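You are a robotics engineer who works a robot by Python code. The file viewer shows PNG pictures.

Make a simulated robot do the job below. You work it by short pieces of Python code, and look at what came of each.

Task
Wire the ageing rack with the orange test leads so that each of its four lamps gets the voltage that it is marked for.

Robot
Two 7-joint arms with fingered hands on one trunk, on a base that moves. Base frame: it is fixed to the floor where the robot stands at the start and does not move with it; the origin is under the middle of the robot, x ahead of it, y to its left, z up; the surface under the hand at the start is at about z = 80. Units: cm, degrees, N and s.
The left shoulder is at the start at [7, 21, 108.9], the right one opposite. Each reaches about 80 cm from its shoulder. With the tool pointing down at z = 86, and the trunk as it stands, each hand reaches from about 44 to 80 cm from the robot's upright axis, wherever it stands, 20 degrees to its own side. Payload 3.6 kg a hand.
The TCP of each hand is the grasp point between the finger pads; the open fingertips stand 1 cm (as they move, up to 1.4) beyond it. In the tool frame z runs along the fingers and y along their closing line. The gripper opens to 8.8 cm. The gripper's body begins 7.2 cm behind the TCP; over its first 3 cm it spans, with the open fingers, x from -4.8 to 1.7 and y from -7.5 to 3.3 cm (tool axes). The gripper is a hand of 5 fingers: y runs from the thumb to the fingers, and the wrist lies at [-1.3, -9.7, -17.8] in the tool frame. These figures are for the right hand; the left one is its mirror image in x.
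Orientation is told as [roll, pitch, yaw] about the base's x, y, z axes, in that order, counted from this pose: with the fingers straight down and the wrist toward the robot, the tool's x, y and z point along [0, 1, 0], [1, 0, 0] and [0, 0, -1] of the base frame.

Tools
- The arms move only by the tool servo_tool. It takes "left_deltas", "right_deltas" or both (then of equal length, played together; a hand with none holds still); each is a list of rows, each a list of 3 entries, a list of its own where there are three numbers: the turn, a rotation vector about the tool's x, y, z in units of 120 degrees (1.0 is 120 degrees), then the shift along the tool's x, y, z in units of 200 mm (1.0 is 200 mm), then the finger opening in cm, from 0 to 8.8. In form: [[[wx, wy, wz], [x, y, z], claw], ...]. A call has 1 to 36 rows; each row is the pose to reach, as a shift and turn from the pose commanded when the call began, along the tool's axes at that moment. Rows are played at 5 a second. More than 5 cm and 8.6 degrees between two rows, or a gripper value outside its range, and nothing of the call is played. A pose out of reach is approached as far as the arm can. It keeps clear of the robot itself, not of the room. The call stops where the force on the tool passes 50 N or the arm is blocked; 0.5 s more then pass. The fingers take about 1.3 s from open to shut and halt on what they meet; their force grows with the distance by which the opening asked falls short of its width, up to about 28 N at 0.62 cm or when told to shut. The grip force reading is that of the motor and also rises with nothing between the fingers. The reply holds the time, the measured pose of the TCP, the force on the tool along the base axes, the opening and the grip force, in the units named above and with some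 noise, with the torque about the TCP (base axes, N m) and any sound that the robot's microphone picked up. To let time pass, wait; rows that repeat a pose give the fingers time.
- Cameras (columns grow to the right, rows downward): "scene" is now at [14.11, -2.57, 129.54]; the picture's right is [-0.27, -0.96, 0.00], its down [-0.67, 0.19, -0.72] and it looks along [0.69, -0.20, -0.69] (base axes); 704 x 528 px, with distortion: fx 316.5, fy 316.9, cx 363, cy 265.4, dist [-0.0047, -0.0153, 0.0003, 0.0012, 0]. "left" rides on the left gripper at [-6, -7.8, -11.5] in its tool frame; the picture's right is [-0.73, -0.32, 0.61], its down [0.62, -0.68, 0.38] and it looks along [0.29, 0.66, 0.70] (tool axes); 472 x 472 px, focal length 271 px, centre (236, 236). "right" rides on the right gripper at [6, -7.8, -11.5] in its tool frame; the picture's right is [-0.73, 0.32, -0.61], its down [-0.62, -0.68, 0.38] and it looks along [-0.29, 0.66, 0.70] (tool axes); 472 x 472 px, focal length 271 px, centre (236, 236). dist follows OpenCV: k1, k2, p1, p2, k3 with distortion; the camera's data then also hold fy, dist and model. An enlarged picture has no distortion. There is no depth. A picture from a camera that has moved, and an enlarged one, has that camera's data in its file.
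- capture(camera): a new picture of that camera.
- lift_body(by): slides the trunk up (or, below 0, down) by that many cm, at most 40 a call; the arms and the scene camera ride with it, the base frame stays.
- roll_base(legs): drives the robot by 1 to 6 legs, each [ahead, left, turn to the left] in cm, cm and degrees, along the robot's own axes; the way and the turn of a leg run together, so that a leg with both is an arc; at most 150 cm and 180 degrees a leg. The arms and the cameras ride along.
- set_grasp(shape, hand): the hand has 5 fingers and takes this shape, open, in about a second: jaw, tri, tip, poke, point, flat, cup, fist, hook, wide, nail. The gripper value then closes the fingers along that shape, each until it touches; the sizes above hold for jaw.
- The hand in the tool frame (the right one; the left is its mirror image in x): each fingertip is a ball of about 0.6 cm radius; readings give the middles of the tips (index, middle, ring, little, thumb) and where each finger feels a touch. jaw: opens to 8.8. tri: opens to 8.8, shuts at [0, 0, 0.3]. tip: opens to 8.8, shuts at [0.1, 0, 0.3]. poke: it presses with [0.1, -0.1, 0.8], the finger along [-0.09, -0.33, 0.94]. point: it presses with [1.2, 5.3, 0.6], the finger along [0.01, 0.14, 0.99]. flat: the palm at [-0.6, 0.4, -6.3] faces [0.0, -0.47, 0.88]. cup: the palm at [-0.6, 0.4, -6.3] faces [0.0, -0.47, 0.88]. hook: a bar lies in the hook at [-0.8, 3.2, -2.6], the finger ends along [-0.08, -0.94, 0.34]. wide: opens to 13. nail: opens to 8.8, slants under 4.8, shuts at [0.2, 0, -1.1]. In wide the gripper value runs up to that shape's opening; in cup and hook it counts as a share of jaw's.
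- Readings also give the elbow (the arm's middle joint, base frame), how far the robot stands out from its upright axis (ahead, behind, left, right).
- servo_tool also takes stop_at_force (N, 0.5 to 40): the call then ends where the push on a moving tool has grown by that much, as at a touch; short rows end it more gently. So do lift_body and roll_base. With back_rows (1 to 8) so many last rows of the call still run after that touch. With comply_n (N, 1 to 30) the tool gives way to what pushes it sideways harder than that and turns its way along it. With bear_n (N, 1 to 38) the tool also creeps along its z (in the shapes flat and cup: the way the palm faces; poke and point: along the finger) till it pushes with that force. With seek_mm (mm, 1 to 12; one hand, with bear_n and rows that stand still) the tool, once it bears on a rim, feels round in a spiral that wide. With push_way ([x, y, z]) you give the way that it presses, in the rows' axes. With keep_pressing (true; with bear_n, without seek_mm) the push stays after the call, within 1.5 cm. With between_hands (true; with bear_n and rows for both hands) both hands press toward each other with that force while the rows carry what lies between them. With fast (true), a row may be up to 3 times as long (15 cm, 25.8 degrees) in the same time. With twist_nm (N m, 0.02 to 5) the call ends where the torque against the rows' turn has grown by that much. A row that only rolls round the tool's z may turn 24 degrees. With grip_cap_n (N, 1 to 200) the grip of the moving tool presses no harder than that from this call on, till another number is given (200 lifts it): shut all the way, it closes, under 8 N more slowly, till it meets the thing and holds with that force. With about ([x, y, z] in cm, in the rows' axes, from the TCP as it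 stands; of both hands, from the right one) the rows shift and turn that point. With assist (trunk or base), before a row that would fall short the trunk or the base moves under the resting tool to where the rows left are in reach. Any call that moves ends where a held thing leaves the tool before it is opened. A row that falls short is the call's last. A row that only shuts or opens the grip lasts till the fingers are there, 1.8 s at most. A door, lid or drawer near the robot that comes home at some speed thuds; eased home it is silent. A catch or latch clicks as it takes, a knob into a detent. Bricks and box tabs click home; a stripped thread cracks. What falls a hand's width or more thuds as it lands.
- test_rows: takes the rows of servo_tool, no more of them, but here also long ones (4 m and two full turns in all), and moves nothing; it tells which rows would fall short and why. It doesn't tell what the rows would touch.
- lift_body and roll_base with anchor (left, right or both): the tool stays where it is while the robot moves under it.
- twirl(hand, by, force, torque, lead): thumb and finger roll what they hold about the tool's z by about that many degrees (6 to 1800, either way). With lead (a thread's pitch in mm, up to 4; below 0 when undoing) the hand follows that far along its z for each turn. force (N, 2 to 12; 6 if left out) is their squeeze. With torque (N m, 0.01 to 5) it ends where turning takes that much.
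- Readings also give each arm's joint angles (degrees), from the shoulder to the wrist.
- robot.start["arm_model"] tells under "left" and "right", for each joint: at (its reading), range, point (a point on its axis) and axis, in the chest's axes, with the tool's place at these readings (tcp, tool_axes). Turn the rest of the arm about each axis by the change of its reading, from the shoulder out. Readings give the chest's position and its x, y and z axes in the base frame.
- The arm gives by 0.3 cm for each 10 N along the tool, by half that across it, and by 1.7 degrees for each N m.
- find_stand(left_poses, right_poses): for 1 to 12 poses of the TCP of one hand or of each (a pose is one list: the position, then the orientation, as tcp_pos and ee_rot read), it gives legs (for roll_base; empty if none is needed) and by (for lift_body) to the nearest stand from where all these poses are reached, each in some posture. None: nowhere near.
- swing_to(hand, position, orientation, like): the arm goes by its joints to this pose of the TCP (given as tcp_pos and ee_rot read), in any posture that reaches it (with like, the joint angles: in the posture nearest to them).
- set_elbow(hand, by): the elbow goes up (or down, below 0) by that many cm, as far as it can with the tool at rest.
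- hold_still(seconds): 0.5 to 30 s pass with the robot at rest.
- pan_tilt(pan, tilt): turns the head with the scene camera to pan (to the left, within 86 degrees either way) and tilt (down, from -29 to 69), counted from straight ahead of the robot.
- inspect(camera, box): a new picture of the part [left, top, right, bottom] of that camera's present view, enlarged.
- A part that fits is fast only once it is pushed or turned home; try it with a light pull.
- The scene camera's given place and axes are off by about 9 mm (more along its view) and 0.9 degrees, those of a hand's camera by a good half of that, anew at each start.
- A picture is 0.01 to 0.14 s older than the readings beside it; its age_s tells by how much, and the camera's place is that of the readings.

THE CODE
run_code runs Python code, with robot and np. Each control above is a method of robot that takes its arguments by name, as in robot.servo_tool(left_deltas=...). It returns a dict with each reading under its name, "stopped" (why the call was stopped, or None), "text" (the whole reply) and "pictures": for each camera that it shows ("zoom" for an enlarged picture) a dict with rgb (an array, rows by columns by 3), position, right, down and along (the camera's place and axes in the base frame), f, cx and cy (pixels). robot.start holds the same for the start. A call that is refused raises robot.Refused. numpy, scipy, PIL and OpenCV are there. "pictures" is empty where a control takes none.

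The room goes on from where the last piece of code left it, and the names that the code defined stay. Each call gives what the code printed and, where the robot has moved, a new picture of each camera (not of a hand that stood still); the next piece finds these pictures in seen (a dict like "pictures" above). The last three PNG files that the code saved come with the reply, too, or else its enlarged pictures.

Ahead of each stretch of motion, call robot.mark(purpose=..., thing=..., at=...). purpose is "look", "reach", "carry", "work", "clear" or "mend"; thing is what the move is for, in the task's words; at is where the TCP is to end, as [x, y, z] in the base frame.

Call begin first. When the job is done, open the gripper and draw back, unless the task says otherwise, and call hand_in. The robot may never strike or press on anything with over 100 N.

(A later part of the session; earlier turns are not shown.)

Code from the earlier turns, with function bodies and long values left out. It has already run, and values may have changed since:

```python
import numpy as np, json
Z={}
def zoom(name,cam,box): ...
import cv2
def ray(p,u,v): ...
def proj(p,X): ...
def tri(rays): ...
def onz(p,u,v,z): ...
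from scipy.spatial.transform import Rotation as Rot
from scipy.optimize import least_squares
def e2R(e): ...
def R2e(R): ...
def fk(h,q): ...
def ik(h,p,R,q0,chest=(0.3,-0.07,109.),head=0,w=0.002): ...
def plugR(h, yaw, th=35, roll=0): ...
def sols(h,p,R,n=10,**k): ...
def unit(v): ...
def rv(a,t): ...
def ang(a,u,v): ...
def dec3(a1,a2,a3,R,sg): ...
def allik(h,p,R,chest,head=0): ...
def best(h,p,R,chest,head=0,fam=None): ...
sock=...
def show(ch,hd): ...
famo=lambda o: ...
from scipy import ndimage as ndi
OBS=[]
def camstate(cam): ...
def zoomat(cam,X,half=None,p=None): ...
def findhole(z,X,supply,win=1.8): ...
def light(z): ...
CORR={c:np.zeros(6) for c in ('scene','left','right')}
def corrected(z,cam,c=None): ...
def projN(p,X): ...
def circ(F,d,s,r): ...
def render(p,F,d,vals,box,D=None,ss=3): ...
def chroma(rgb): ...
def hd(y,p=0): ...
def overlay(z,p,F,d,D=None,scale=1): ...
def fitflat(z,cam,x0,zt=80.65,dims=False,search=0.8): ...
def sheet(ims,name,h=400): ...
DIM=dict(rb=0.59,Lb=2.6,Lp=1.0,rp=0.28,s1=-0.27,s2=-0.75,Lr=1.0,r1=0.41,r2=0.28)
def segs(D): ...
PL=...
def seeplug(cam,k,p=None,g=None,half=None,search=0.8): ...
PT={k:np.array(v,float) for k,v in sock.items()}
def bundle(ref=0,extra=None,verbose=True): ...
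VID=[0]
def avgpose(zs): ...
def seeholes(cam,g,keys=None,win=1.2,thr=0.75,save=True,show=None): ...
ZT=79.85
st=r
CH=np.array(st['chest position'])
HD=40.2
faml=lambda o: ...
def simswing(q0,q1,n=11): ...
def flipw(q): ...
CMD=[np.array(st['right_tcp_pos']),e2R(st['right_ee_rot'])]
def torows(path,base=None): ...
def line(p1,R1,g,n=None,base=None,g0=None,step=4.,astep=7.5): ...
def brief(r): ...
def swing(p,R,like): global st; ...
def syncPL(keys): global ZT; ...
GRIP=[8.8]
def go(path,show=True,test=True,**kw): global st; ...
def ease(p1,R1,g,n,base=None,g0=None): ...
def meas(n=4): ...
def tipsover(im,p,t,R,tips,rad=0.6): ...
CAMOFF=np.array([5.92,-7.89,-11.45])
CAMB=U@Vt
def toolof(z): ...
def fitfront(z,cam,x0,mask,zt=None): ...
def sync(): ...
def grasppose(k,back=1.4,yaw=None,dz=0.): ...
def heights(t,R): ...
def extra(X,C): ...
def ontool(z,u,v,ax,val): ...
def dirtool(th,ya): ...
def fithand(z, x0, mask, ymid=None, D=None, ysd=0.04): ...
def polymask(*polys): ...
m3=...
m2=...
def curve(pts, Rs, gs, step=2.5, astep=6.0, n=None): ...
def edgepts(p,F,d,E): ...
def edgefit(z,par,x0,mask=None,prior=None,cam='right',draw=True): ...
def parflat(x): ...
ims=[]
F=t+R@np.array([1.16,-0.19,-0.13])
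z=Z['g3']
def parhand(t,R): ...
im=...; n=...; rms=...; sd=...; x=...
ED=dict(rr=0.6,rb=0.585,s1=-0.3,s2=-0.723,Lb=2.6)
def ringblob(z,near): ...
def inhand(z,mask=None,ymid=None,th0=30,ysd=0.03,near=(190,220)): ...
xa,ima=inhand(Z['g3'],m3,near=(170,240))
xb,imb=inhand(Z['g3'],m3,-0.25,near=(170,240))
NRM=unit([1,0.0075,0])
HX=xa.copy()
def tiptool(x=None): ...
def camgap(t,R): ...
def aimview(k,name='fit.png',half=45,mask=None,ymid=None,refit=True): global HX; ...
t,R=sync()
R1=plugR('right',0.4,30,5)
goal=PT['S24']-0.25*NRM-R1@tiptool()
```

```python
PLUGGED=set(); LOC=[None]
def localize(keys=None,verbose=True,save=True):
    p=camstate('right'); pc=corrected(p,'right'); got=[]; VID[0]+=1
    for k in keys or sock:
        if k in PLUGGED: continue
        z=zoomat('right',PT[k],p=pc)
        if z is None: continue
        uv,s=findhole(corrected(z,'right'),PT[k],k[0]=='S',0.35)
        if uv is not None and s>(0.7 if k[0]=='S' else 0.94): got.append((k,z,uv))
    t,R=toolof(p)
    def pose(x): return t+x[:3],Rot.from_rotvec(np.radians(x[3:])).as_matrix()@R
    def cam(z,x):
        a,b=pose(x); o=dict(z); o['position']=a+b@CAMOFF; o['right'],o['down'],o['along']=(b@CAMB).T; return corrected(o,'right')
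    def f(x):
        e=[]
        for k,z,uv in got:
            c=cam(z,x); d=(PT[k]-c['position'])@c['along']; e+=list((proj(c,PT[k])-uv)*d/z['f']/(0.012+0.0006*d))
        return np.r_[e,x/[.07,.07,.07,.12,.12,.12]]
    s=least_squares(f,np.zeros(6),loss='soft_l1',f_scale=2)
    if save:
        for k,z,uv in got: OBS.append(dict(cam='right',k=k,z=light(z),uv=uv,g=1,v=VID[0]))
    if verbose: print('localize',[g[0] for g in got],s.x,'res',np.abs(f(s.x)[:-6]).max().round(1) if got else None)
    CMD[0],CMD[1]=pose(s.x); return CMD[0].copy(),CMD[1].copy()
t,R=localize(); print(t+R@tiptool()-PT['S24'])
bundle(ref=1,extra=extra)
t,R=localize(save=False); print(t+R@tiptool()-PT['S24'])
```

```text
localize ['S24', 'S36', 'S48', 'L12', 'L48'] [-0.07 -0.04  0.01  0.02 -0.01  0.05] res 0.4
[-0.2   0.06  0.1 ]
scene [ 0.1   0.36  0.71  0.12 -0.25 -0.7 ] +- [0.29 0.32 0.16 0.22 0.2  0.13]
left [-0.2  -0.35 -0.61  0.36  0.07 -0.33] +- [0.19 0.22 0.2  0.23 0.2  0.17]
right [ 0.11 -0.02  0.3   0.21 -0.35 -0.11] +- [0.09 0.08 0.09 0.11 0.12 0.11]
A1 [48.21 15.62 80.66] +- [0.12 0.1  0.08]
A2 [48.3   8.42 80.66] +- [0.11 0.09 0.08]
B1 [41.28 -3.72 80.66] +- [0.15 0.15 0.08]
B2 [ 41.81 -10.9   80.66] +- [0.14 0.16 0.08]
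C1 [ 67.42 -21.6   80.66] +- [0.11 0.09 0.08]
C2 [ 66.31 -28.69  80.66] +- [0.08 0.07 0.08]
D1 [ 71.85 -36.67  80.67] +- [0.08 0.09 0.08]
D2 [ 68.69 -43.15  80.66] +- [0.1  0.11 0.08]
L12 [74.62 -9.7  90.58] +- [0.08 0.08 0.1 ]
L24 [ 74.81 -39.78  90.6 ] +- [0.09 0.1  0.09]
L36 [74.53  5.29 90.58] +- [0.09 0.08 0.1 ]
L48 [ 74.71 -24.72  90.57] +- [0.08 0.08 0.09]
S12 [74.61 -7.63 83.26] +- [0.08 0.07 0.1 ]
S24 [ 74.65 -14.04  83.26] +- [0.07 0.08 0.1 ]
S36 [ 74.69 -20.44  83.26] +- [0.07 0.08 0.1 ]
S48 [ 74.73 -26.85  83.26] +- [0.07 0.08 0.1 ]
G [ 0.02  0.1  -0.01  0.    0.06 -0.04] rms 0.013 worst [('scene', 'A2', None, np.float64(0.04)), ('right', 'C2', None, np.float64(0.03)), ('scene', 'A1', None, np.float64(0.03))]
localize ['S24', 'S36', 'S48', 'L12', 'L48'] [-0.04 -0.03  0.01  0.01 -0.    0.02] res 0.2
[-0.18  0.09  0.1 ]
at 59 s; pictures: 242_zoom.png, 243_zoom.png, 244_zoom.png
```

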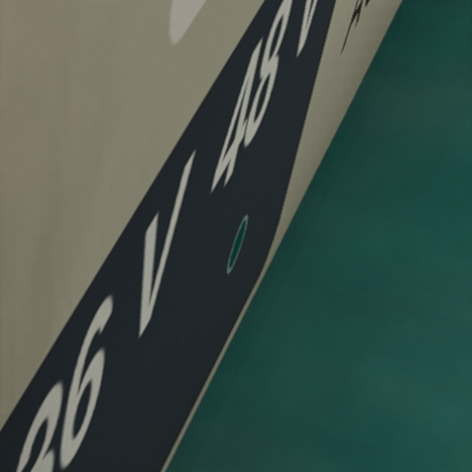

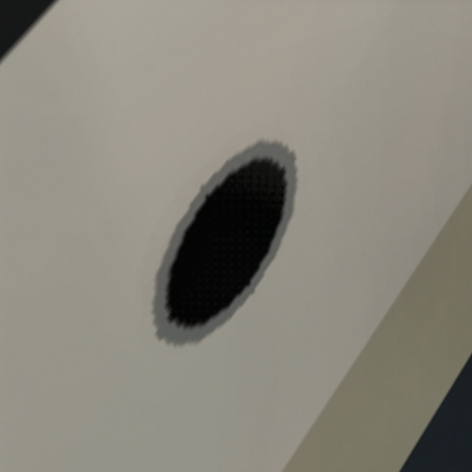

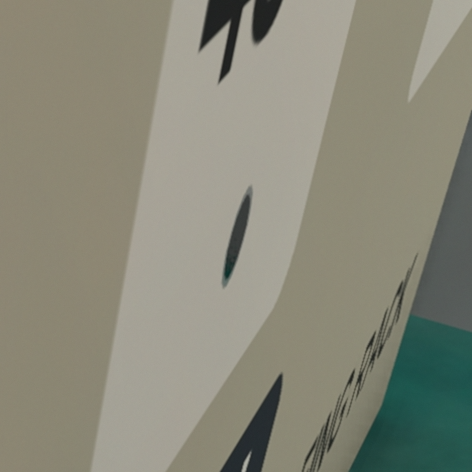

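```python
def pushpath(k,t,R,dmax=1.0,step=0.15,R2=None,g=0.):
    d=R@dirtool(*HX[3:]); ball=tiptool()-0.28*dirtool(*HX[3:]); pinch=HX[:3]-1.15*dirtool(*HX[3:])
    s0=(t+R@tiptool()-PT[k])@NRM; out=[]
    L=np.linalg.norm(ball-pinch); lat=(d-(d@NRM)*NRM)*L
    for s in np.r_[np.arange(s0+0.03,dmax,step),dmax]:
        w=np.clip((s-0.25)/0.55,0,1)
        out.append((PT[k]+(s-0.28)*NRM-R@ball+w*lat,R,g))
    return out
robot.mark(purpose='work',thing='plug into the 24 V supply socket',at=(t+1.2*NRM).tolist())
go(pushpath('S24',t,R,1.0),test=False,stop_at_force=4)
t,R=sync(); heights(t,R); aimview('S24')
```

```text
stopped: stopped in row 8 (right hand): the held thing left the tool; the commanded pose is now the measured one | t 60.6
  right_tcp_pos [73.21, -14.34, 82.94]
  right_ee_rot [30.3, 5.2, -89.6]
  right_force [-0.2, -0.1, 1.0]
  right_moment [0.03, 0.0, 0.0]
  right_gripper_width 0.03
  right_grasp_force 4.8
  right_joint angles [32.7, 2.3, 62.8, 68.3, 123.3, 54.1, -85.5]
  right_elbow [35.03, 0.96, 102.99]
  chest position [0.4, 4.3, 127.8]
  > right_fingertips: [[0.37, 0.49, -1.02], [-0.7, -0.33, -3.85], [-2.12, -0.6, -4.6], [-3.08, -0.72, -5.19], [0.17, -0.66, -1.17]]
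  > right joints allow a turn about the tool's z of: [230.0, -260.0]
  > stopped in row 8 (right hand): the held thing left the tool; the commanded pose is now the measured one
tips [ 73.12 -14.92  84.08] [ 72.86 -13.78  84.21]
F [-0.31 -0.71  1.9 ] tilt,yaw [ 29.9  -10.13] sd [0.12 0.3  0.11 4.07 7.75] n 2 rms 0.00 tip [ 0.55 -0.88  2.39]
tip-hole [ 0.28  0.74 -1.91] F-hole [-0.65  0.57 -1.93] plug yaw,pitch [10.4  1.3] camgap 0.61
at 61 s; pictures: scene, right, fit.png
```

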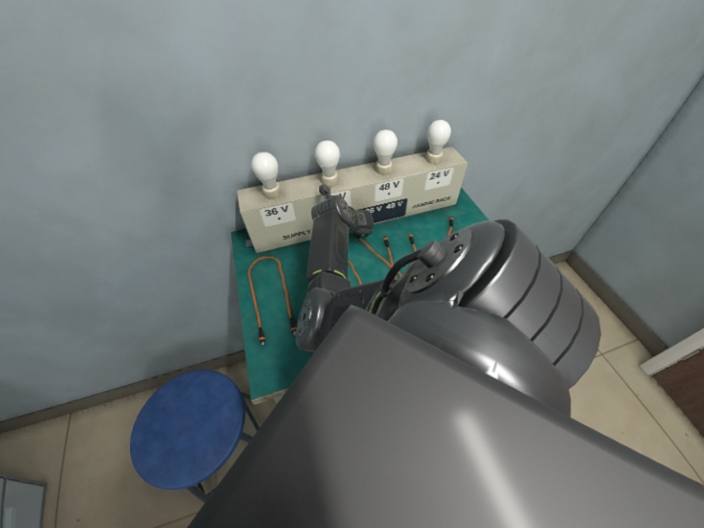

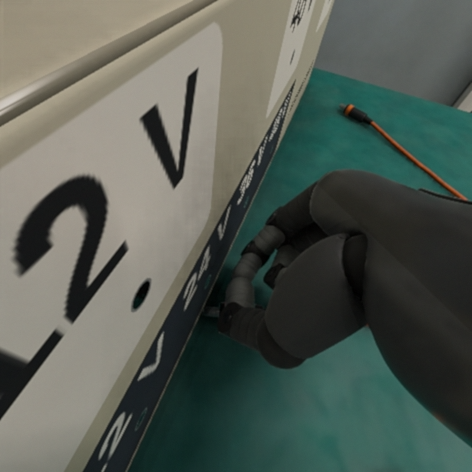

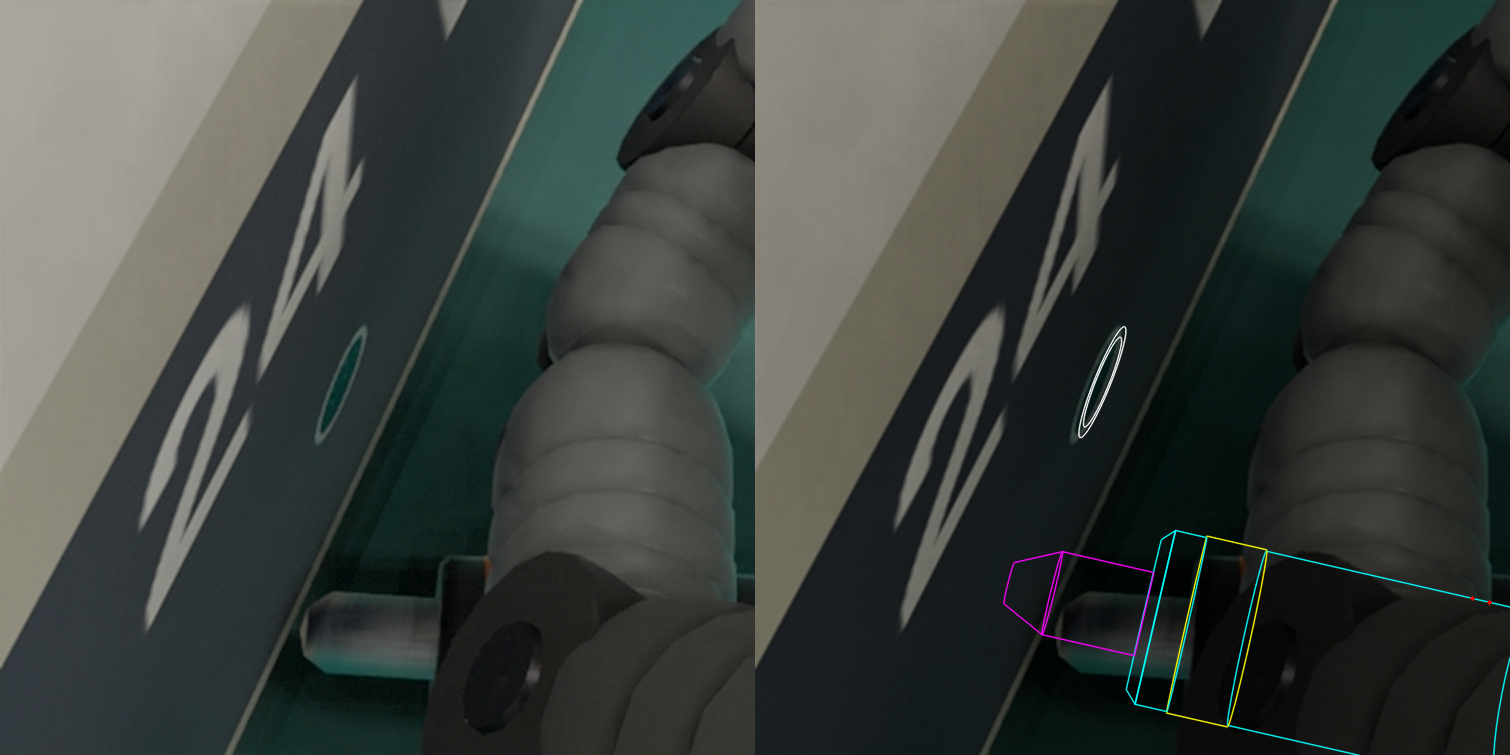

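```python
import glob,os
print(sorted(glob.glob('*.png'))[-12:])
base=dict(Z['g2']);  # tool-fixed camera: only the zoom's intrinsics matter
def tv(f,cx,cy): o=dict(base); o.update(f=f,cx=cx,cy=cy); return o
zt=tv(1164.8,261.7,4.3)
print('tip shape, on table open 2.6: index DIP',ontool(zt,316,38,0,0.9),'thumb IP',ontool(zt,188,382,0,0.95))
print('tip shape, first touch: index DIP',ontool(zt,289,78,0,0.9),'thumb IP',ontool(zt,201,331,0,0.95))
print('tip shape, 12 N: index DIP',ontool(zt,280,91,0,0.95),'thumb IP',ontool(zt,217,301,0,0.95))
print('tip shape, 28 N: index DIP',ontool(zt,276,96,0,0.95),'thumb IP',ontool(zt,218,278,0,0.95))
print('tip shape, shut: index DIP',ontool(zt,271,109,0,0.95),'thumb IP',ontool(zt,234,254,0,0.95))
zn=tv(1067.7,220.3,43.3)
print('nail shape, on plug: index DIP',ontool(zn,281,69,0,1.0),'thumb IP',ontool(zn,168,411,0,1.05), 'mid DIP',ontool(zn,386,190,0,-0.1))
print(robot.start['text'][:50])
```

```text
['g5.png', 'hand.png', 'holes.png', 'l.png', 'lA.png', 'lB.png', 'rA.png', 'sA.png', 'sB.png', 'sC.png', 'sR.png', 'tiles.png']
tip shape, on table open 2.6: index DIP [ 0.9   1.82 -1.45] thumb IP [ 0.95 -3.09 -1.91]
tip shape, first touch: index DIP [ 0.9   1.25 -1.19] thumb IP [ 0.95 -2.5  -1.75]
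tip shape, 12 N: index DIP [ 0.95  0.98 -1.21] thumb IP [ 0.95 -2.17 -1.82]
tip shape, 28 N: index DIP [ 0.95  0.92 -1.16] thumb IP [ 0.95 -1.85 -1.64]
tip shape, shut: index DIP [ 0.95  0.7  -1.18] thumb IP [ 0.95 -1.58 -1.76]
nail shape, on plug: index DIP [ 1.    1.6  -1.89] thumb IP [ 1.05 -3.5  -2.57] mid DIP [-0.1  -0.17 -3.33]
time: 0.0
left_tcp_pos: [55.13, 13.83, 123.28]
lef
at 61 s; pictures: none, as the robot has not moved
```

```python
p=corrected(Z['aim'],'right')
a=onz(p,300/1.6,632/1.6,ZT); b=onz(p,437/1.6,637/1.6,ZT); d=a-b; yw=np.degrees(np.arctan2(d[1],d[0])); print(a,b,yw)
PL['D1']=[b[0],b[1],yw]; TILT=32
pg,Rg=grasppose('D1',1.7); print(pg,camgap(pg,Rg))
print(best('right',pg,Rg,CH,HD,faml).round(0))
```

```text
[ 74.58 -13.35  80.66] [ 73.68 -13.7   80.66] 20.95741797783597
[ 72.61 -14.32  79.57] 4.284092077797294
[  25.    1.   65.   68.  139.   37. -109.   24.   32.   -1.  101.]
at 61 s; pictures: none, as the robot has not moved
```

```python
robot.mark(purpose='mend',thing='fallen plug of the 24 V lead',at=pg.tolist())
sync(); GRIP[0]=1.0
go(ease(pg+[0,0,1.9]-1.2*hd(yw),Rg,2.3,6),grip_cap_n=10)
def lying(k,half=50,mask=None,name='fit.png',loc=True):
    if loc: t,R=localize()
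    else: t,R=sync()
    p=corrected(camstate('right'),'right'); F=np.r_[PL[k][:2],ZT]
    z=dict(zoomat('right',F-0.9*hd(PL[k][2]),half=half,p=p)); z['position']=t+R@CAMOFF; z['right'],z['down'],z['along']=(R@CAMB).T; Z['ly']=z
    zc=corrected(z,'right'); c=ringblob(z,proj(zc,F-0.5*hd(PL[k][2]))); X=onz(zc,c[0],c[1],ZT); X=X+0.5*hd(PL[k][2])
    x,sd,im,n,rms=edgefit(z,parflat,[X[0],X[1],PL[k][2]],mask); print(k,x,'was',np.array(PL[k]),'sd',sd,'n',n,'rms %.2f'%rms)
    sheet([im],name,755); return x
x=lying('D1')
```

```text
stopped: None | t 62.4
  right_tcp_pos [71.34, -14.55, 81.48]
  right_ee_rot [32.0, -0.3, -69.1]
  right_force [-0.8, -0.1, -0.2]
  right_moment [-0.03, -0.01, -0.03]
  right_gripper_width 2.34
  right_grasp_force 0.0
  right_joint angles [20.2, 0.5, 59.1, 77.1, 144.6, 43.5, -108.5]
  right_elbow [29.94, -1.79, 99.61]
  chest position [0.38, 4.27, 127.8]
  > right_fingertips: [[0.24, 1.79, -1.09], [-0.71, -0.3, -3.93], [-2.12, -0.6, -4.6], [-2.92, -0.69, -5.2], [0.26, -1.8, -1.17]]
  > right joints allow a turn about the tool's z of: [140.0, -180.0]
localize ['S36', 'S48', 'L12', 'L48', 'L24'] [-0.02 -0.05 -0.02 -0.06  0.02 -0.02] res 0.8
D1 [ 73.66 -13.7   18.72] was [ 73.68 -13.7   20.96] sd [0.   0.01 0.34] n 65 rms 1.33
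at 62 s; pictures: scene, right, fit.png
```

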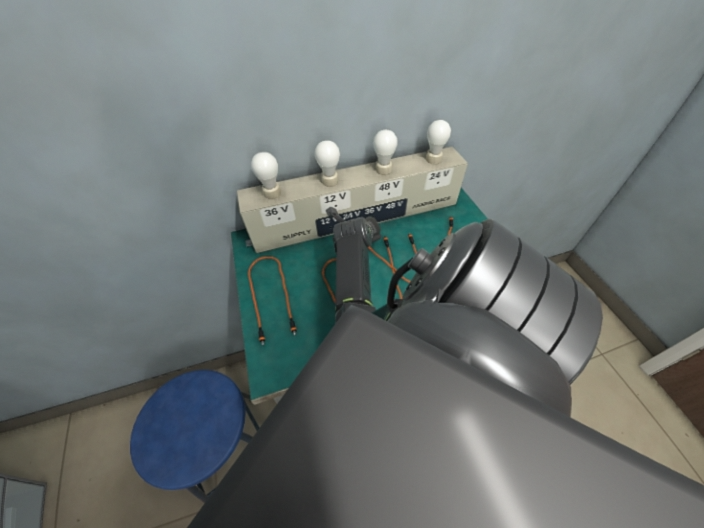

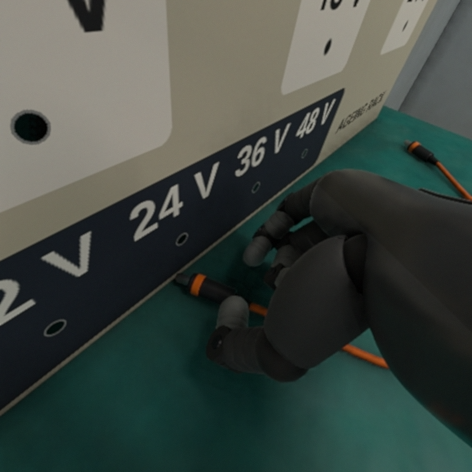

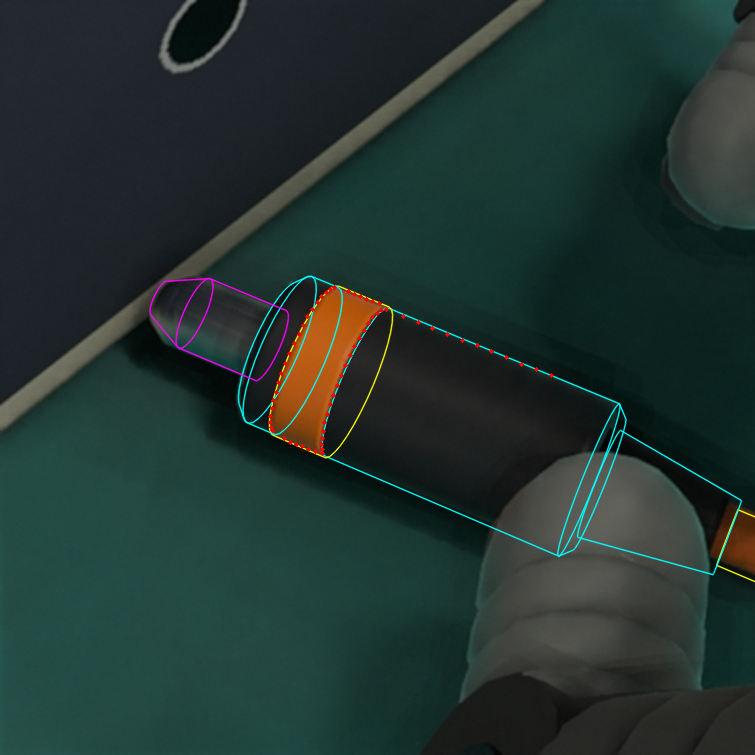

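```python
seeholes('right',1,keys=['S12','S24'],win=0.4,thr=0.55,save=False)
bundle(ref=1,extra=extra,verbose=False); print(CORR['right'],PT['S24'])
x=lying('D1'); PL['D1']=list(x)
PIN=np.array([0.24,-0.12,-1.12])
def grasppose(k,back=1.7,yaw=None,dz=0.,roll=-2):
    R=plugR('right',PL[k][2] if yaw is None else yaw,TILT,roll)
    c=np.r_[PL[k][:2],ZT+dz]-back*hd(PL[k][2])
    return c-R@PIN,R
pg,Rg=grasppose('D1',1.7,yaw=19.5,dz=0.05)
path=ease(pg+[0,0,0.45],Rg,2.1,4)+[(pg+[0,0,dz],Rg,2.1) for dz in np.arange(0.3,-0.51,-0.1)]
go(path,stop_at_force=3)
t,R=sync(); print(t,R2e(R),'pinch',t+R@PIN); heights(t,R); z=zoom('g','right',[180,225,300,345])
```

```text
right S12 err cm [-0.11  0.04] 0.59 
right S24 err cm [-0.07  0.02] 0.67 
[ 0.12 -0.    0.29  0.24 -0.36 -0.11] [ 74.64 -14.02  83.28]
localize ['S36', 'S48', 'L12', 'L48', 'L24'] [-0.01 -0.03 -0.01 -0.03  0.01 -0.01] res 0.4
D1 [ 73.66 -13.68  18.72] was [ 73.68 -13.7   20.96] sd [0.   0.01 0.33] n 65 rms 1.29
stopped: stopped in row 11 (right hand): the force on the tool changed by as much as was asked; the commanded pose now lies on the row's line, as far along as the tool got | t 65.2
  right_tcp_pos [72.5, -14.32, 79.68]
  right_ee_rot [31.8, -1.5, -70.2]
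  right_force [0.7, -0.5, 1.8]
  right_moment [0.06, 0.0, 0.0]
  right_gripper_width 2.19
  right_grasp_force 0.0
  right_joint angles [22.2, 2.0, 59.4, 69.7, 137.4, 39.2, -101.7]
  right_elbow [31.07, -1.81, 99.98]
  chest position [0.36, 4.3, 127.8]
  > right_fingertips: [[0.23, 1.71, -1.11], [-0.71, -0.3, -3.93], [-2.12, -0.6, -4.6], [-2.92, -0.69, -5.2], [0.19, -1.67, -1.09]]
  > right_touch: [-, -, -, -, [-0.21, -1.93, -0.52]]
  > right joints allow a turn about the tool's z of: [100.0, -150.0]
  > stopped in row 11 (right hand): the force on the tool changed by as much as was asked; the commanded pose now lies on the row's line, as far along as the tool got
[ 72.4  -14.32  79.78] [ 31.99  -1.49 -70.12] pinch [ 71.98 -14.31  80.86]
tips [ 72.6  -16.03  80.89] [ 71.43 -12.86  80.76]
touch [ 71.31 -12.65  80.06]
g (472, 472, 3) 1067.7 220.3 43.3
at 65 s; pictures: scene, right, fit.png, g.png
```

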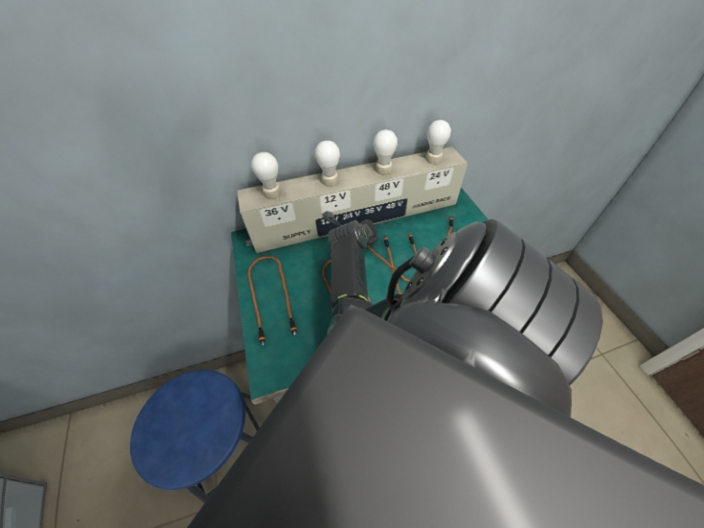

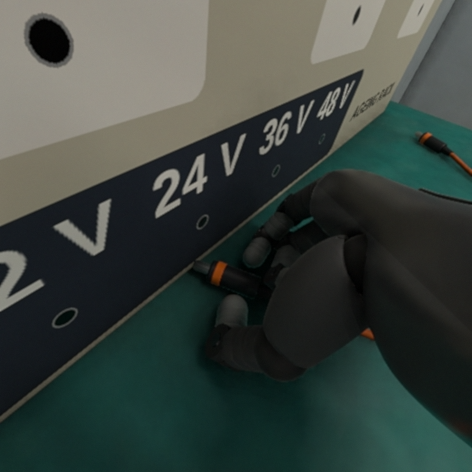

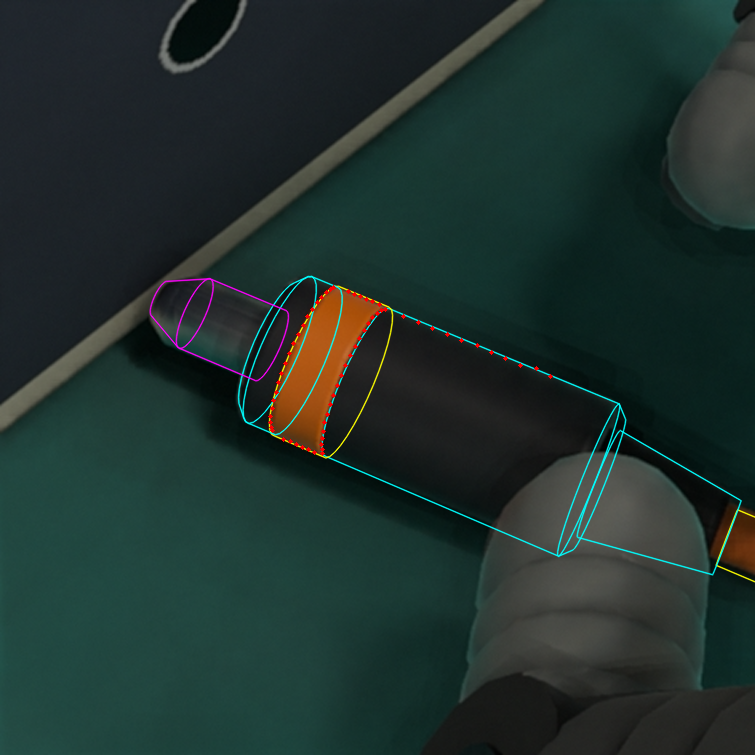

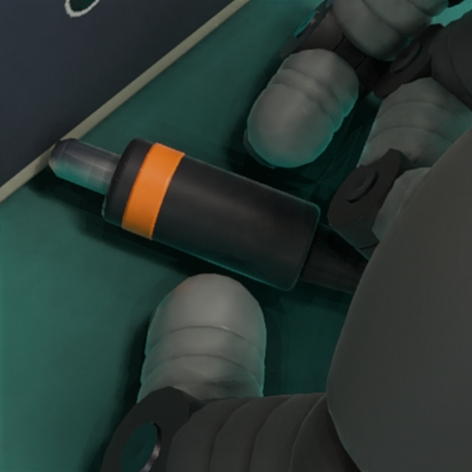

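```python
t,R=sync(); R1=plugR('right',19.5,32,0.8); th=np.array([-0.21,-1.93,-0.52])
t1=t+R@th-R1@th+[0,0,-0.12]
go([(t1,R1,2.1),(t1,R1,2.1)],test=False); t,R=sync(); heights(t,R)
go([(t,R,0.)]*4,test=False,grip_cap_n=5,bear_n=4,push_way=(R.T@np.array([0,0,-1.])).tolist())
t,R=sync(); print(t); heights(t,R); z=zoom('g2','right',[180,225,300,345])
```

```text
stopped: None | t 66.1
  right_tcp_pos [72.38, -14.27, 79.65]
  right_ee_rot [32.3, 0.4, -70.6]
  right_force [1.3, -0.8, 5.3]
  right_moment [0.06, 0.02, 0.03]
  right_gripper_width 2.18
  right_grasp_force 0.0
  right_joint angles [22.5, 2.4, 59.8, 69.5, 139.5, 40.3, -102.4]
  right_elbow [31.23, -1.86, 99.98]
  chest position [0.28, 4.31, 127.88]
  > right_fingertips: [[0.23, 1.71, -1.11], [-0.71, -0.3, -3.93], [-2.12, -0.6, -4.6], [-2.92, -0.69, -5.2], [0.19, -1.67, -1.09]]
  > right_touch: [[-0.22, 1.31, -0.5], -, -, -, [-0.16, -1.81, -0.49]]
  > right joints allow a turn about the tool's z of: [100.0, -150.0]
tips [ 72.63 -15.99  80.88] [ 71.49 -12.81  80.86]
touch [ 72.45 -15.63  80.12]
touch [ 71.47 -12.66  80.16]
stopped: None | t 67.7
  right_tcp_pos [72.35, -14.27, 79.6]
  right_ee_rot [31.7, 0.6, -70.7]
  right_force [-0.6, -0.5, 3.1]
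  right_moment [-0.01, 0.04, 0.03]
  right_gripper_width 0.71
  right_grasp_force 5.5
  right_joint angles [22.6, 2.5, 59.7, 69.5, 139.7, 40.9, -102.8]
  right_elbow [31.49, -1.87, 100.26]
  chest position [0.3, 4.3, 127.88]
  > right_mean force: [0.52, -0.36, 3.98]
  > right_fingertips: [[0.2, 0.76, -1.02], [-0.64, -0.3, -4.31], [-2.06, -0.62, -4.88], [-3.02, -0.7, -5.45], [0.21, -1.23, -1.18]]
  > right_touch: [[0.27, 0.41, -0.87], -, -, -, [0.06, -0.88, -0.9]]
  > right joints allow a turn about the tool's z of: [100.0, -150.0]
[ 72.39 -14.22  79.59]
tips [ 72.29 -15.06  80.56] [ 71.57 -13.21  80.72]
touch [ 72.31 -14.69  80.47]
touch [ 71.7  -13.53  80.4 ]
g2 (472, 472, 3) 1067.7 220.3 43.3
at 68 s; pictures: scene, right, g2.png
```

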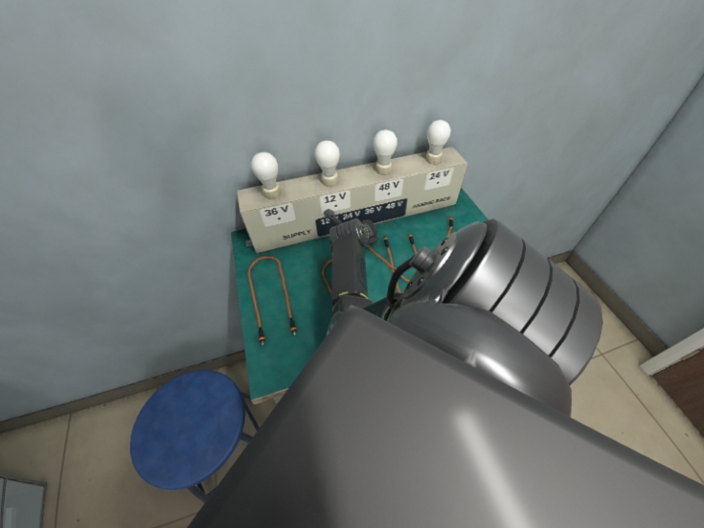

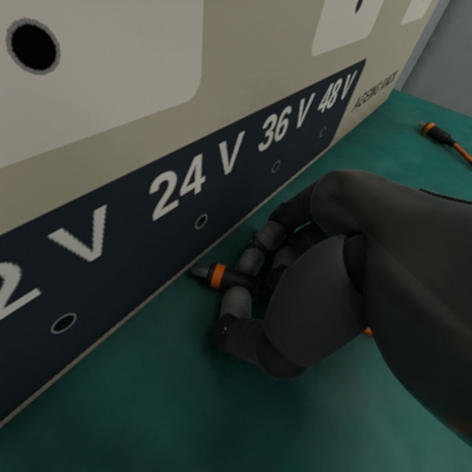

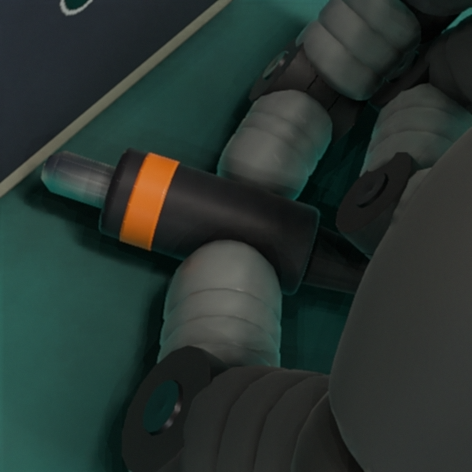

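```python
def held(tag,near=None,th0=32,ymid=None):
    global HX
    z=robot.inspect(camera='right',box=[180,235,275,330])['pictures']['zoom']; Z[tag]=z
    x,im=inhand(z,None,ymid,th0=th0,near=near or (170,220)); HX=x
    f=np.array(st['right_fingertips']); m=(f[0]+f[4])/2; d=dirtool(*x[3:]); v=m-x[:3]; s=v@d; o=v-s*d
    print('   pinch at s=%.2f, tips above axis by %.2f, side %.2f'%(s,o@np.cross([0,1,0],d),o[1]))
    return im
im0=held('h0')
t,R=sync()
robot.mark(purpose='carry',thing='plug to the 24 V supply socket',at=[71.5,-14.2,82.2])
go([(t+dz*np.array([-0.3,0,1]),R,0.) for dz in(0.3,0.9,1.7,2.5)],test=False)
im1=held('h1'); sheet([im0,im1],'fit.png',755)
```

```text
F [ 1.59 -0.19  0.06] tilt,yaw [30.85 -3.53] sd [0.01 0.02 0.03 0.38 0.27] n 61 rms 0.52 tip [ 2.45 -0.25  0.57]
   pinch at s=-1.78, tips above axis by 0.29, side -0.16
stopped: None | t 69.0
  right_tcp_pos [71.73, -14.22, 81.99]
  right_ee_rot [31.7, 0.7, -70.7]
  right_force [-0.7, 0.7, -0.2]
  right_moment [-0.04, -0.01, 0.01]
  right_gripper_width 0.63
  right_grasp_force 3.4
  right_joint angles [21.5, 0.4, 58.9, 77.4, 142.8, 45.8, -106.9]
  right_elbow [30.36, -1.13, 99.8]
  chest position [0.26, 4.27, 127.88]
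  > right_fingertips: [[0.2, 0.76, -1.02], [-0.68, -0.34, -4.58], [-2.1, -0.53, -5.19], [-3.12, -0.62, -5.7], [0.22, -1.33, -1.14]]
  > right_touch: [[0.12, 0.37, -1.01], -, -, -, [0.17, -0.82, -1.04]]
  > right joints allow a turn about the tool's z of: [170.0, -220.0]
F [ 1.56 -0.23  0.09] tilt,yaw [29.1  -4.77] sd [0.01 0.02 0.03 0.37 0.25] n 65 rms 0.48 tip [ 2.43 -0.31  0.57]
   pinch at s=-1.74, tips above axis by 0.36, side -0.20
at 69 s; pictures: scene, right, fit.png
```

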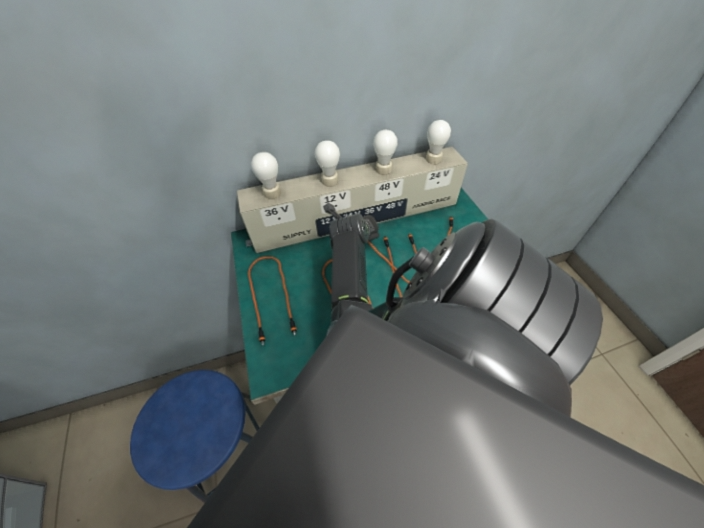

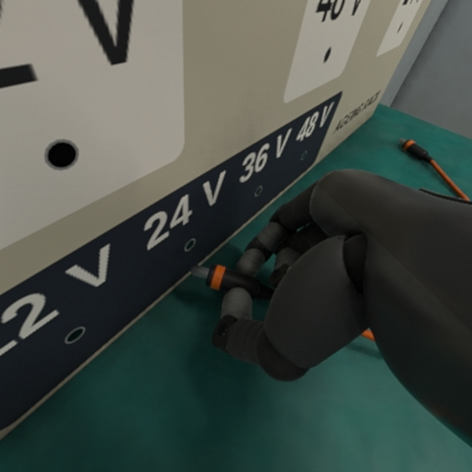

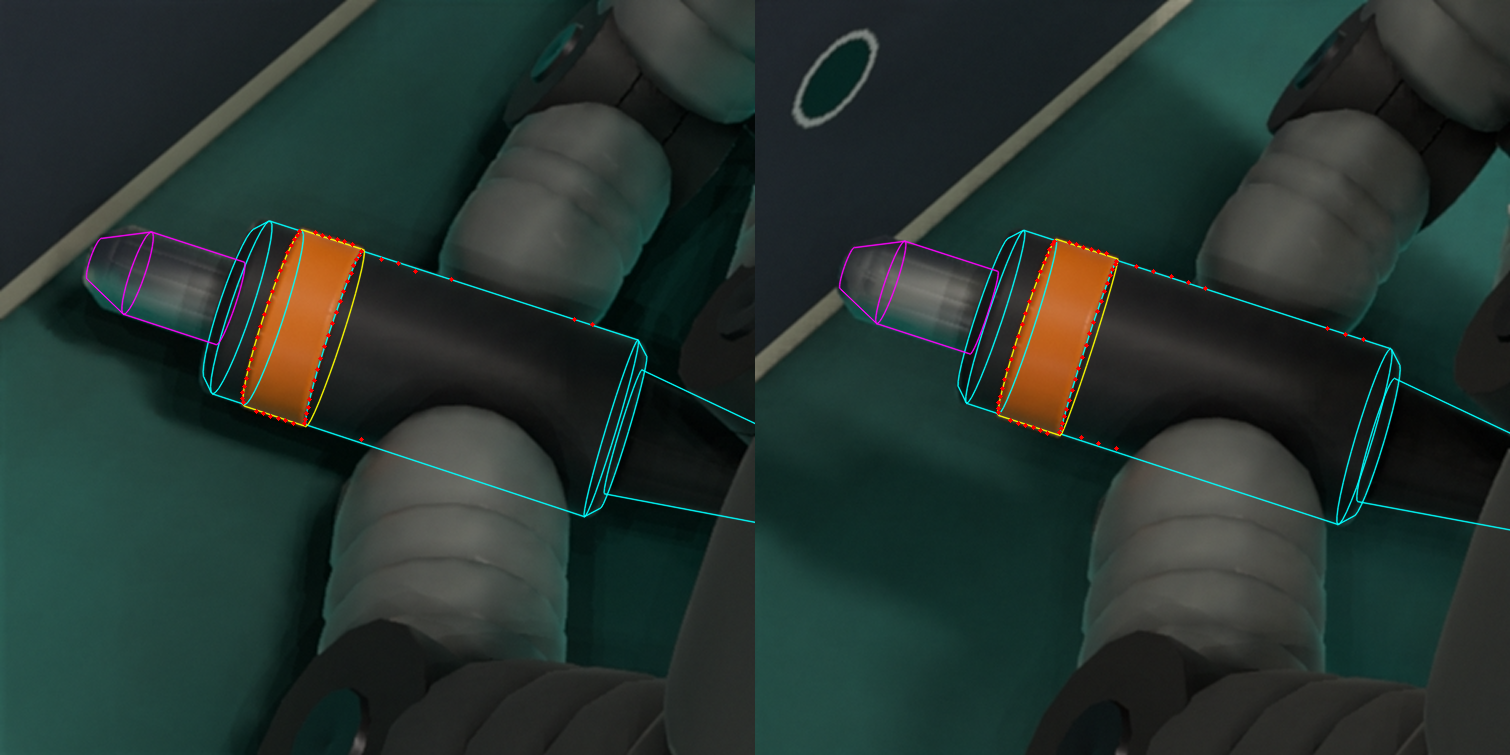

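```python
def findhole(z,X,supply,win=1.8):
    X=np.array(X,float); c=proj(z,X)
    J=np.c_[proj(z,X+[0,.1,0])-proj(z,X-[0,.1,0]),proj(z,X+[0,0,.1])-proj(z,X-[0,0,.1])]/.2
    sc=np.linalg.svd(J)[1][0]; n=int(sc*0.56)+2
    ss=3; a=(np.arange((2*n+1)*ss)+.5)/ss-n-.5; uu,vv=np.meshgrid(a,a)
    rr=np.linalg.norm(np.stack([uu,vv],-1)@np.linalg.inv(J).T,axis=-1)
    T=np.where(rr<0.315,0,np.where(rr<0.385,1. if supply else .5,0.15 if supply else 1.)).astype(np.float32)
    M=(rr<0.55).astype(np.float32)
    T=cv2.resize(T,(2*n+1,2*n+1),interpolation=cv2.INTER_AREA); M=(cv2.resize(M,(2*n+1,2*n+1),interpolation=cv2.INTER_AREA)>.5).astype(np.float32)
    T=cv2.GaussianBlur(T,(0,0),0.8)
    g=z['rgb'][...,0].astype(np.float32); P=n+int(sc*win)+2
    gp=cv2.copyMakeBorder(g,P,P,P,P,cv2.BORDER_REPLICATE); u0,v0=int(round(c[0])),int(round(c[1]))
    if not(0<=u0<g.shape[1] and 0<=v0<g.shape[0]): return None,0
    sub=gp[v0:v0+2*P+1,u0:u0+2*P+1]
    C=np.nan_to_num(cv2.matchTemplate(sub,T,cv2.TM_CCOEFF_NORMED,mask=M),nan=0,posinf=0,neginf=0)
    i,j=np.unravel_index(np.argmax(C[1:-1,1:-1]),C[1:-1,1:-1].shape); i+=1;j+=1
    dj=0.5*(C[i,j-1]-C[i,j+1])/(C[i,j-1]-2*C[i,j]+C[i,j+1]); di=0.5*(C[i-1,j]-C[i+1,j])/(C[i-1,j]-2*C[i,j]+C[i+1,j])
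    return np.array([u0-P+n+j+dj,v0-P+n+i+di]),float(C[i,j])
seeholes('right',1,keys=['L12','S12','S24','S36','S48','L48','L24'],win=0.4,thr=0.7,show='holes.png')
bundle(ref=1)
print(PT['D2'][2],PT['S24'][2]-PT['D2'][2])
def flatrr(z,x0,zt):
    x,sd,im,n,rms=edgefit(z,lambda x:(np.r_[x[:2],zt],hd(x[2],x[4]),dict(ED,rr=x[3],rb=x[3]-0.015)),np.r_[x0,0.6,0]); return x,sd,rms
zt=PT['D2'][2]
print(flatrr(Z['ly'],PL['D1'],zt))
t,R=toolof(Z['h0']); F=t+R@np.array([1.59,-0.19,0.06]); print(F,flatrr(Z['h0'],[F[0],F[1],22],zt))
```

```text
right L12 err cm [ 0.01 -0.04] 0.99 
right S12 err cm [-0.03 -0.05] 0.93 
right S24 err cm [-0.03 -0.03] 0.96 
right S36 err cm [-0.03 -0.02] 0.97 
right S48 err cm [-0.04 -0.01] 0.96 
right L48 err cm [-0.03  0.01] 1.0 
right L24 err cm [-0.07  0.06] 0.99 
scene [ 0.1   0.34  0.65  0.15 -0.28 -0.7 ] +- [0.29 0.32 0.19 0.22 0.2  0.13]
left [-0.24 -0.34 -0.69  0.35  0.04 -0.36] +- [0.2  0.22 0.23 0.23 0.2  0.17]
right [ 0.13 -0.03  0.2   0.26 -0.33 -0.12] +- [0.08 0.11 0.16 0.08 0.1  0.09]
A1 [48.2  15.64 80.77] +- [0.12 0.09 0.21]
A2 [48.3   8.45 80.77] +- [0.11 0.08 0.21]
B1 [41.28 -3.68 80.77] +- [0.14 0.14 0.21]
B2 [ 41.81 -10.85  80.77] +- [0.14 0.15 0.21]
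C1 [ 67.41 -21.55  80.77] +- [0.11 0.09 0.21]
C2 [ 66.3  -28.65  80.77] +- [0.07 0.07 0.2 ]
D1 [ 71.84 -36.62  80.77] +- [0.08 0.09 0.21]
D2 [ 68.68 -43.09  80.77] +- [0.1  0.11 0.21]
L12 [74.61 -9.66 90.67] +- [0.07 0.06 0.19]
L24 [ 74.8  -39.73  90.69] +- [0.08 0.09 0.19]
L36 [74.51  5.33 90.68] +- [0.09 0.07 0.19]
L48 [ 74.7  -24.68  90.68] +- [0.07 0.08 0.19]
S12 [74.59 -7.58 83.37] +- [0.07 0.06 0.19]
S24 [ 74.64 -13.99  83.37] +- [0.07 0.06 0.19]
S36 [ 74.68 -20.39  83.37] +- [0.07 0.07 0.19]
S48 [ 74.72 -26.8   83.37] +- [0.07 0.08 0.19]
G [ 0.01  0.05 -0.01 -0.    0.05 -0.01] rms 0.012 worst [('scene', 'A2', None, np.float64(0.04)), ('scene', 'A1', None, np.float64(0.03)), ('left', 'A1', None, np.float64(0.03))]
80.77052225426209 2.6000374350291366
(array([ 73.61, -13.65,  18.33,   0.58,  -1.78]), array([0.01, 0.  , 0.36, 0.  , 0.53]), np.float64(0.7186379168808038))
[ 73.63 -13.59  80.38] (array([ 73.5 , -13.4 ,  22.44,   0.57,   0.35]), array([0.01, 0.  , 0.4 , 0.  , 0.63]), np.float64(0.9503234528903418))
at 69 s; pictures: holes.png
```

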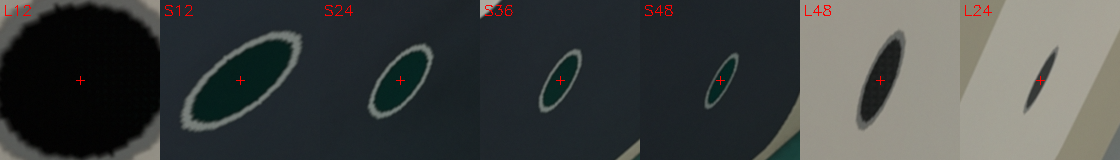

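```python
bundle(ref=1,extra=extra,verbose=False); ZT=float(PT['D2'][2]); print(CORR['right'],ZT,PT['S24'])
np.set_printoptions(precision=3)
print(flatrr(Z['ly'],PL['D1'],ZT))
print(flatrr(Z['g'],PL['D1'],ZT))
t,R=toolof(Z['h0']); print(flatrr(Z['h0'],[73.55,-13.45,22],ZT))
np.set_printoptions(precision=2)
for rr in(0.6,0.59,0.585,0.58):
    ED.update(rr=rr,rb=rr-0.015); print(rr)
    for tag in('h0','h1'):
        x,im=inhand(Z[tag],None,None,th0=30,near=(170,220)); d=dirtool(*x[3:]); v=np.array([0.21,-0.25,-1.09])-x[:3]; s=v@d;o=v-s*d; print('    ',tag,'above %.2f side %.2f'%(o@np.cross([0,1,0],d),o[1]))
```

```text
[ 0.11  0.01  0.27  0.27 -0.34 -0.12] 80.67549487425813 [ 74.65 -14.    83.29]
(array([ 73.639, -13.661,  18.466,   0.584,  -1.68 ]), array([0.006, 0.004, 0.355, 0.002, 0.532]), np.float64(0.735504709243756))
(array([ 73.677, -13.777,  20.027,   0.587,   1.391]), array([0.006, 0.005, 0.369, 0.003, 0.52 ]), np.float64(0.6896394263120081))
(array([ 73.528, -13.429,  22.341,   0.588,   0.308]), array([0.006, 0.004, 0.391, 0.002, 0.581]), np.float64(1.00161203577979))
0.6
F [ 1.6  -0.2   0.06] tilt,yaw [30.82 -3.54] sd [0.01 0.02 0.03 0.37 0.27] n 61 rms 0.49 tip [ 2.45 -0.26  0.57]
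     h0 above 0.28 side -0.16
F [ 1.56 -0.24  0.09] tilt,yaw [29.19 -4.72] sd [0.01 0.02 0.03 0.38 0.26] n 65 rms 0.48 tip [ 2.43 -0.32  0.57]
     h1 above 0.36 side -0.15
0.59
F [ 1.65 -0.28 -0.06] tilt,yaw [30.97 -3.48] sd [0.02 0.03 0.04 0.46 0.33] n 62 rms 0.81 tip [ 2.5  -0.34  0.45]
     h0 above 0.14 side -0.08
F [ 1.61 -0.32 -0.03] tilt,yaw [29.26 -4.74] sd [0.01 0.02 0.03 0.43 0.29] n 65 rms 0.70 tip [ 2.48 -0.4   0.45]
     h1 above 0.23 side -0.07
0.585
F [ 1.67 -0.32 -0.13] tilt,yaw [31.12 -3.46] sd [0.02 0.03 0.04 0.51 0.37] n 62 rms 1.00 tip [ 2.53 -0.38  0.39]
     h0 above 0.07 side -0.03
F [ 1.63 -0.35 -0.09] tilt,yaw [29.35 -4.71] sd [0.02 0.03 0.04 0.46 0.31] n 65 rms 0.89 tip [ 2.5  -0.44  0.4 ]
     h1 above 0.18 side -0.04
0.58
F [ 1.68 -0.34 -0.16] tilt,yaw [31.19 -3.45] sd [0.02 0.04 0.05 0.56 0.39] n 63 rms 1.20 tip [ 2.54 -0.4   0.36]
     h0 above 0.04 side -0.01
F [ 1.65 -0.38 -0.13] tilt,yaw [29.48 -4.73] sd [0.02 0.03 0.05 0.5  0.34] n 66 rms 1.10 tip [ 2.52 -0.47  0.36]
     h1 above 0.12 side -0.01
at 69 s; pictures: none, as the robot has not moved
```

```python
np.set_printoptions(precision=3)
for tag,x0 in(('ly',PL['D1']),('g',[73.68,-13.78,20]),('h0',[73.55,-13.45,22])):
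    x,sd,im,n,rms=edgefit(Z[tag],lambda x:(np.r_[x[:2],ZT],hd(x[2],x[4]),dict(ED,rr=x[3],rb=x[3]-0.015,s2=x[5])),np.r_[x0,0.586,0,-0.71]); print(tag,x,sd,rms)
np.set_printoptions(precision=2)
for rr in(0.592,0.589,0.586):
    ED.update(rr=rr,rb=rr-0.015,s1=-0.295,s2=-0.295-0.423*rr/0.6); print(rr)
    for tag in('h0','h1'):
        x,im=inhand(Z[tag],None,None,th0=30,near=(170,220)); d=dirtool(*x[3:]); v=np.array([0.21,-0.25,-1.09])-x[:3]; s=v@d;o=v-s*d; print('    ',tag,'above %.2f side %.2f'%(o@np.cross([0,1,0],d),o[1]))
```

```text
ly [ 73.643 -13.658  19.042   0.583  -0.881  -0.713] [0.006 0.004 0.353 0.002 0.527 0.003] 0.5500734958775896
g [ 73.677 -13.776  20.274   0.588   1.653  -0.719] [0.006 0.005 0.375 0.003 0.51  0.003] 0.686896881689784
h0 [ 73.526 -13.429  22.708   0.588   0.876  -0.709] [0.004 0.003 0.262 0.002 0.372 0.002] 0.3980690869228234
0.592
F [ 1.65 -0.3  -0.1 ] tilt,yaw [30.85 -3.56] sd [0.01 0.02 0.03 0.38 0.27] n 60 rms 0.40 tip [ 2.51 -0.37  0.41]
     h0 above 0.11 side -0.06
F [ 1.62 -0.34 -0.06] tilt,yaw [29.16 -4.79] sd [0.01 0.02 0.03 0.38 0.26] n 65 rms 0.49 tip [ 2.49 -0.42  0.42]
     h1 above 0.21 side -0.06
0.589
F [ 1.68 -0.34 -0.16] tilt,yaw [30.83 -3.58] sd [0.01 0.02 0.03 0.39 0.27] n 60 rms 0.43 tip [ 2.53 -0.4   0.35]
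     h0 above 0.05 side -0.02
F [ 1.64 -0.38 -0.12] tilt,yaw [29.16 -4.82] sd [0.01 0.02 0.03 0.38 0.26] n 66 rms 0.49 tip [ 2.51 -0.46  0.37]
     h1 above 0.15 side -0.02
0.586
F [ 1.7  -0.38 -0.21] tilt,yaw [30.92 -3.54] sd [0.01 0.02 0.03 0.39 0.28] n 60 rms 0.47 tip [ 2.55 -0.44  0.3 ]
     h0 above -0.01 side 0.02
F [ 1.66 -0.41 -0.18] tilt,yaw [29.15 -4.82] sd [0.01 0.02 0.03 0.38 0.26] n 66 rms 0.49 tip [ 2.53 -0.5   0.31]
     h1 above 0.09 side 0.02
at 69 s; pictures: none, as the robot has not moved
```

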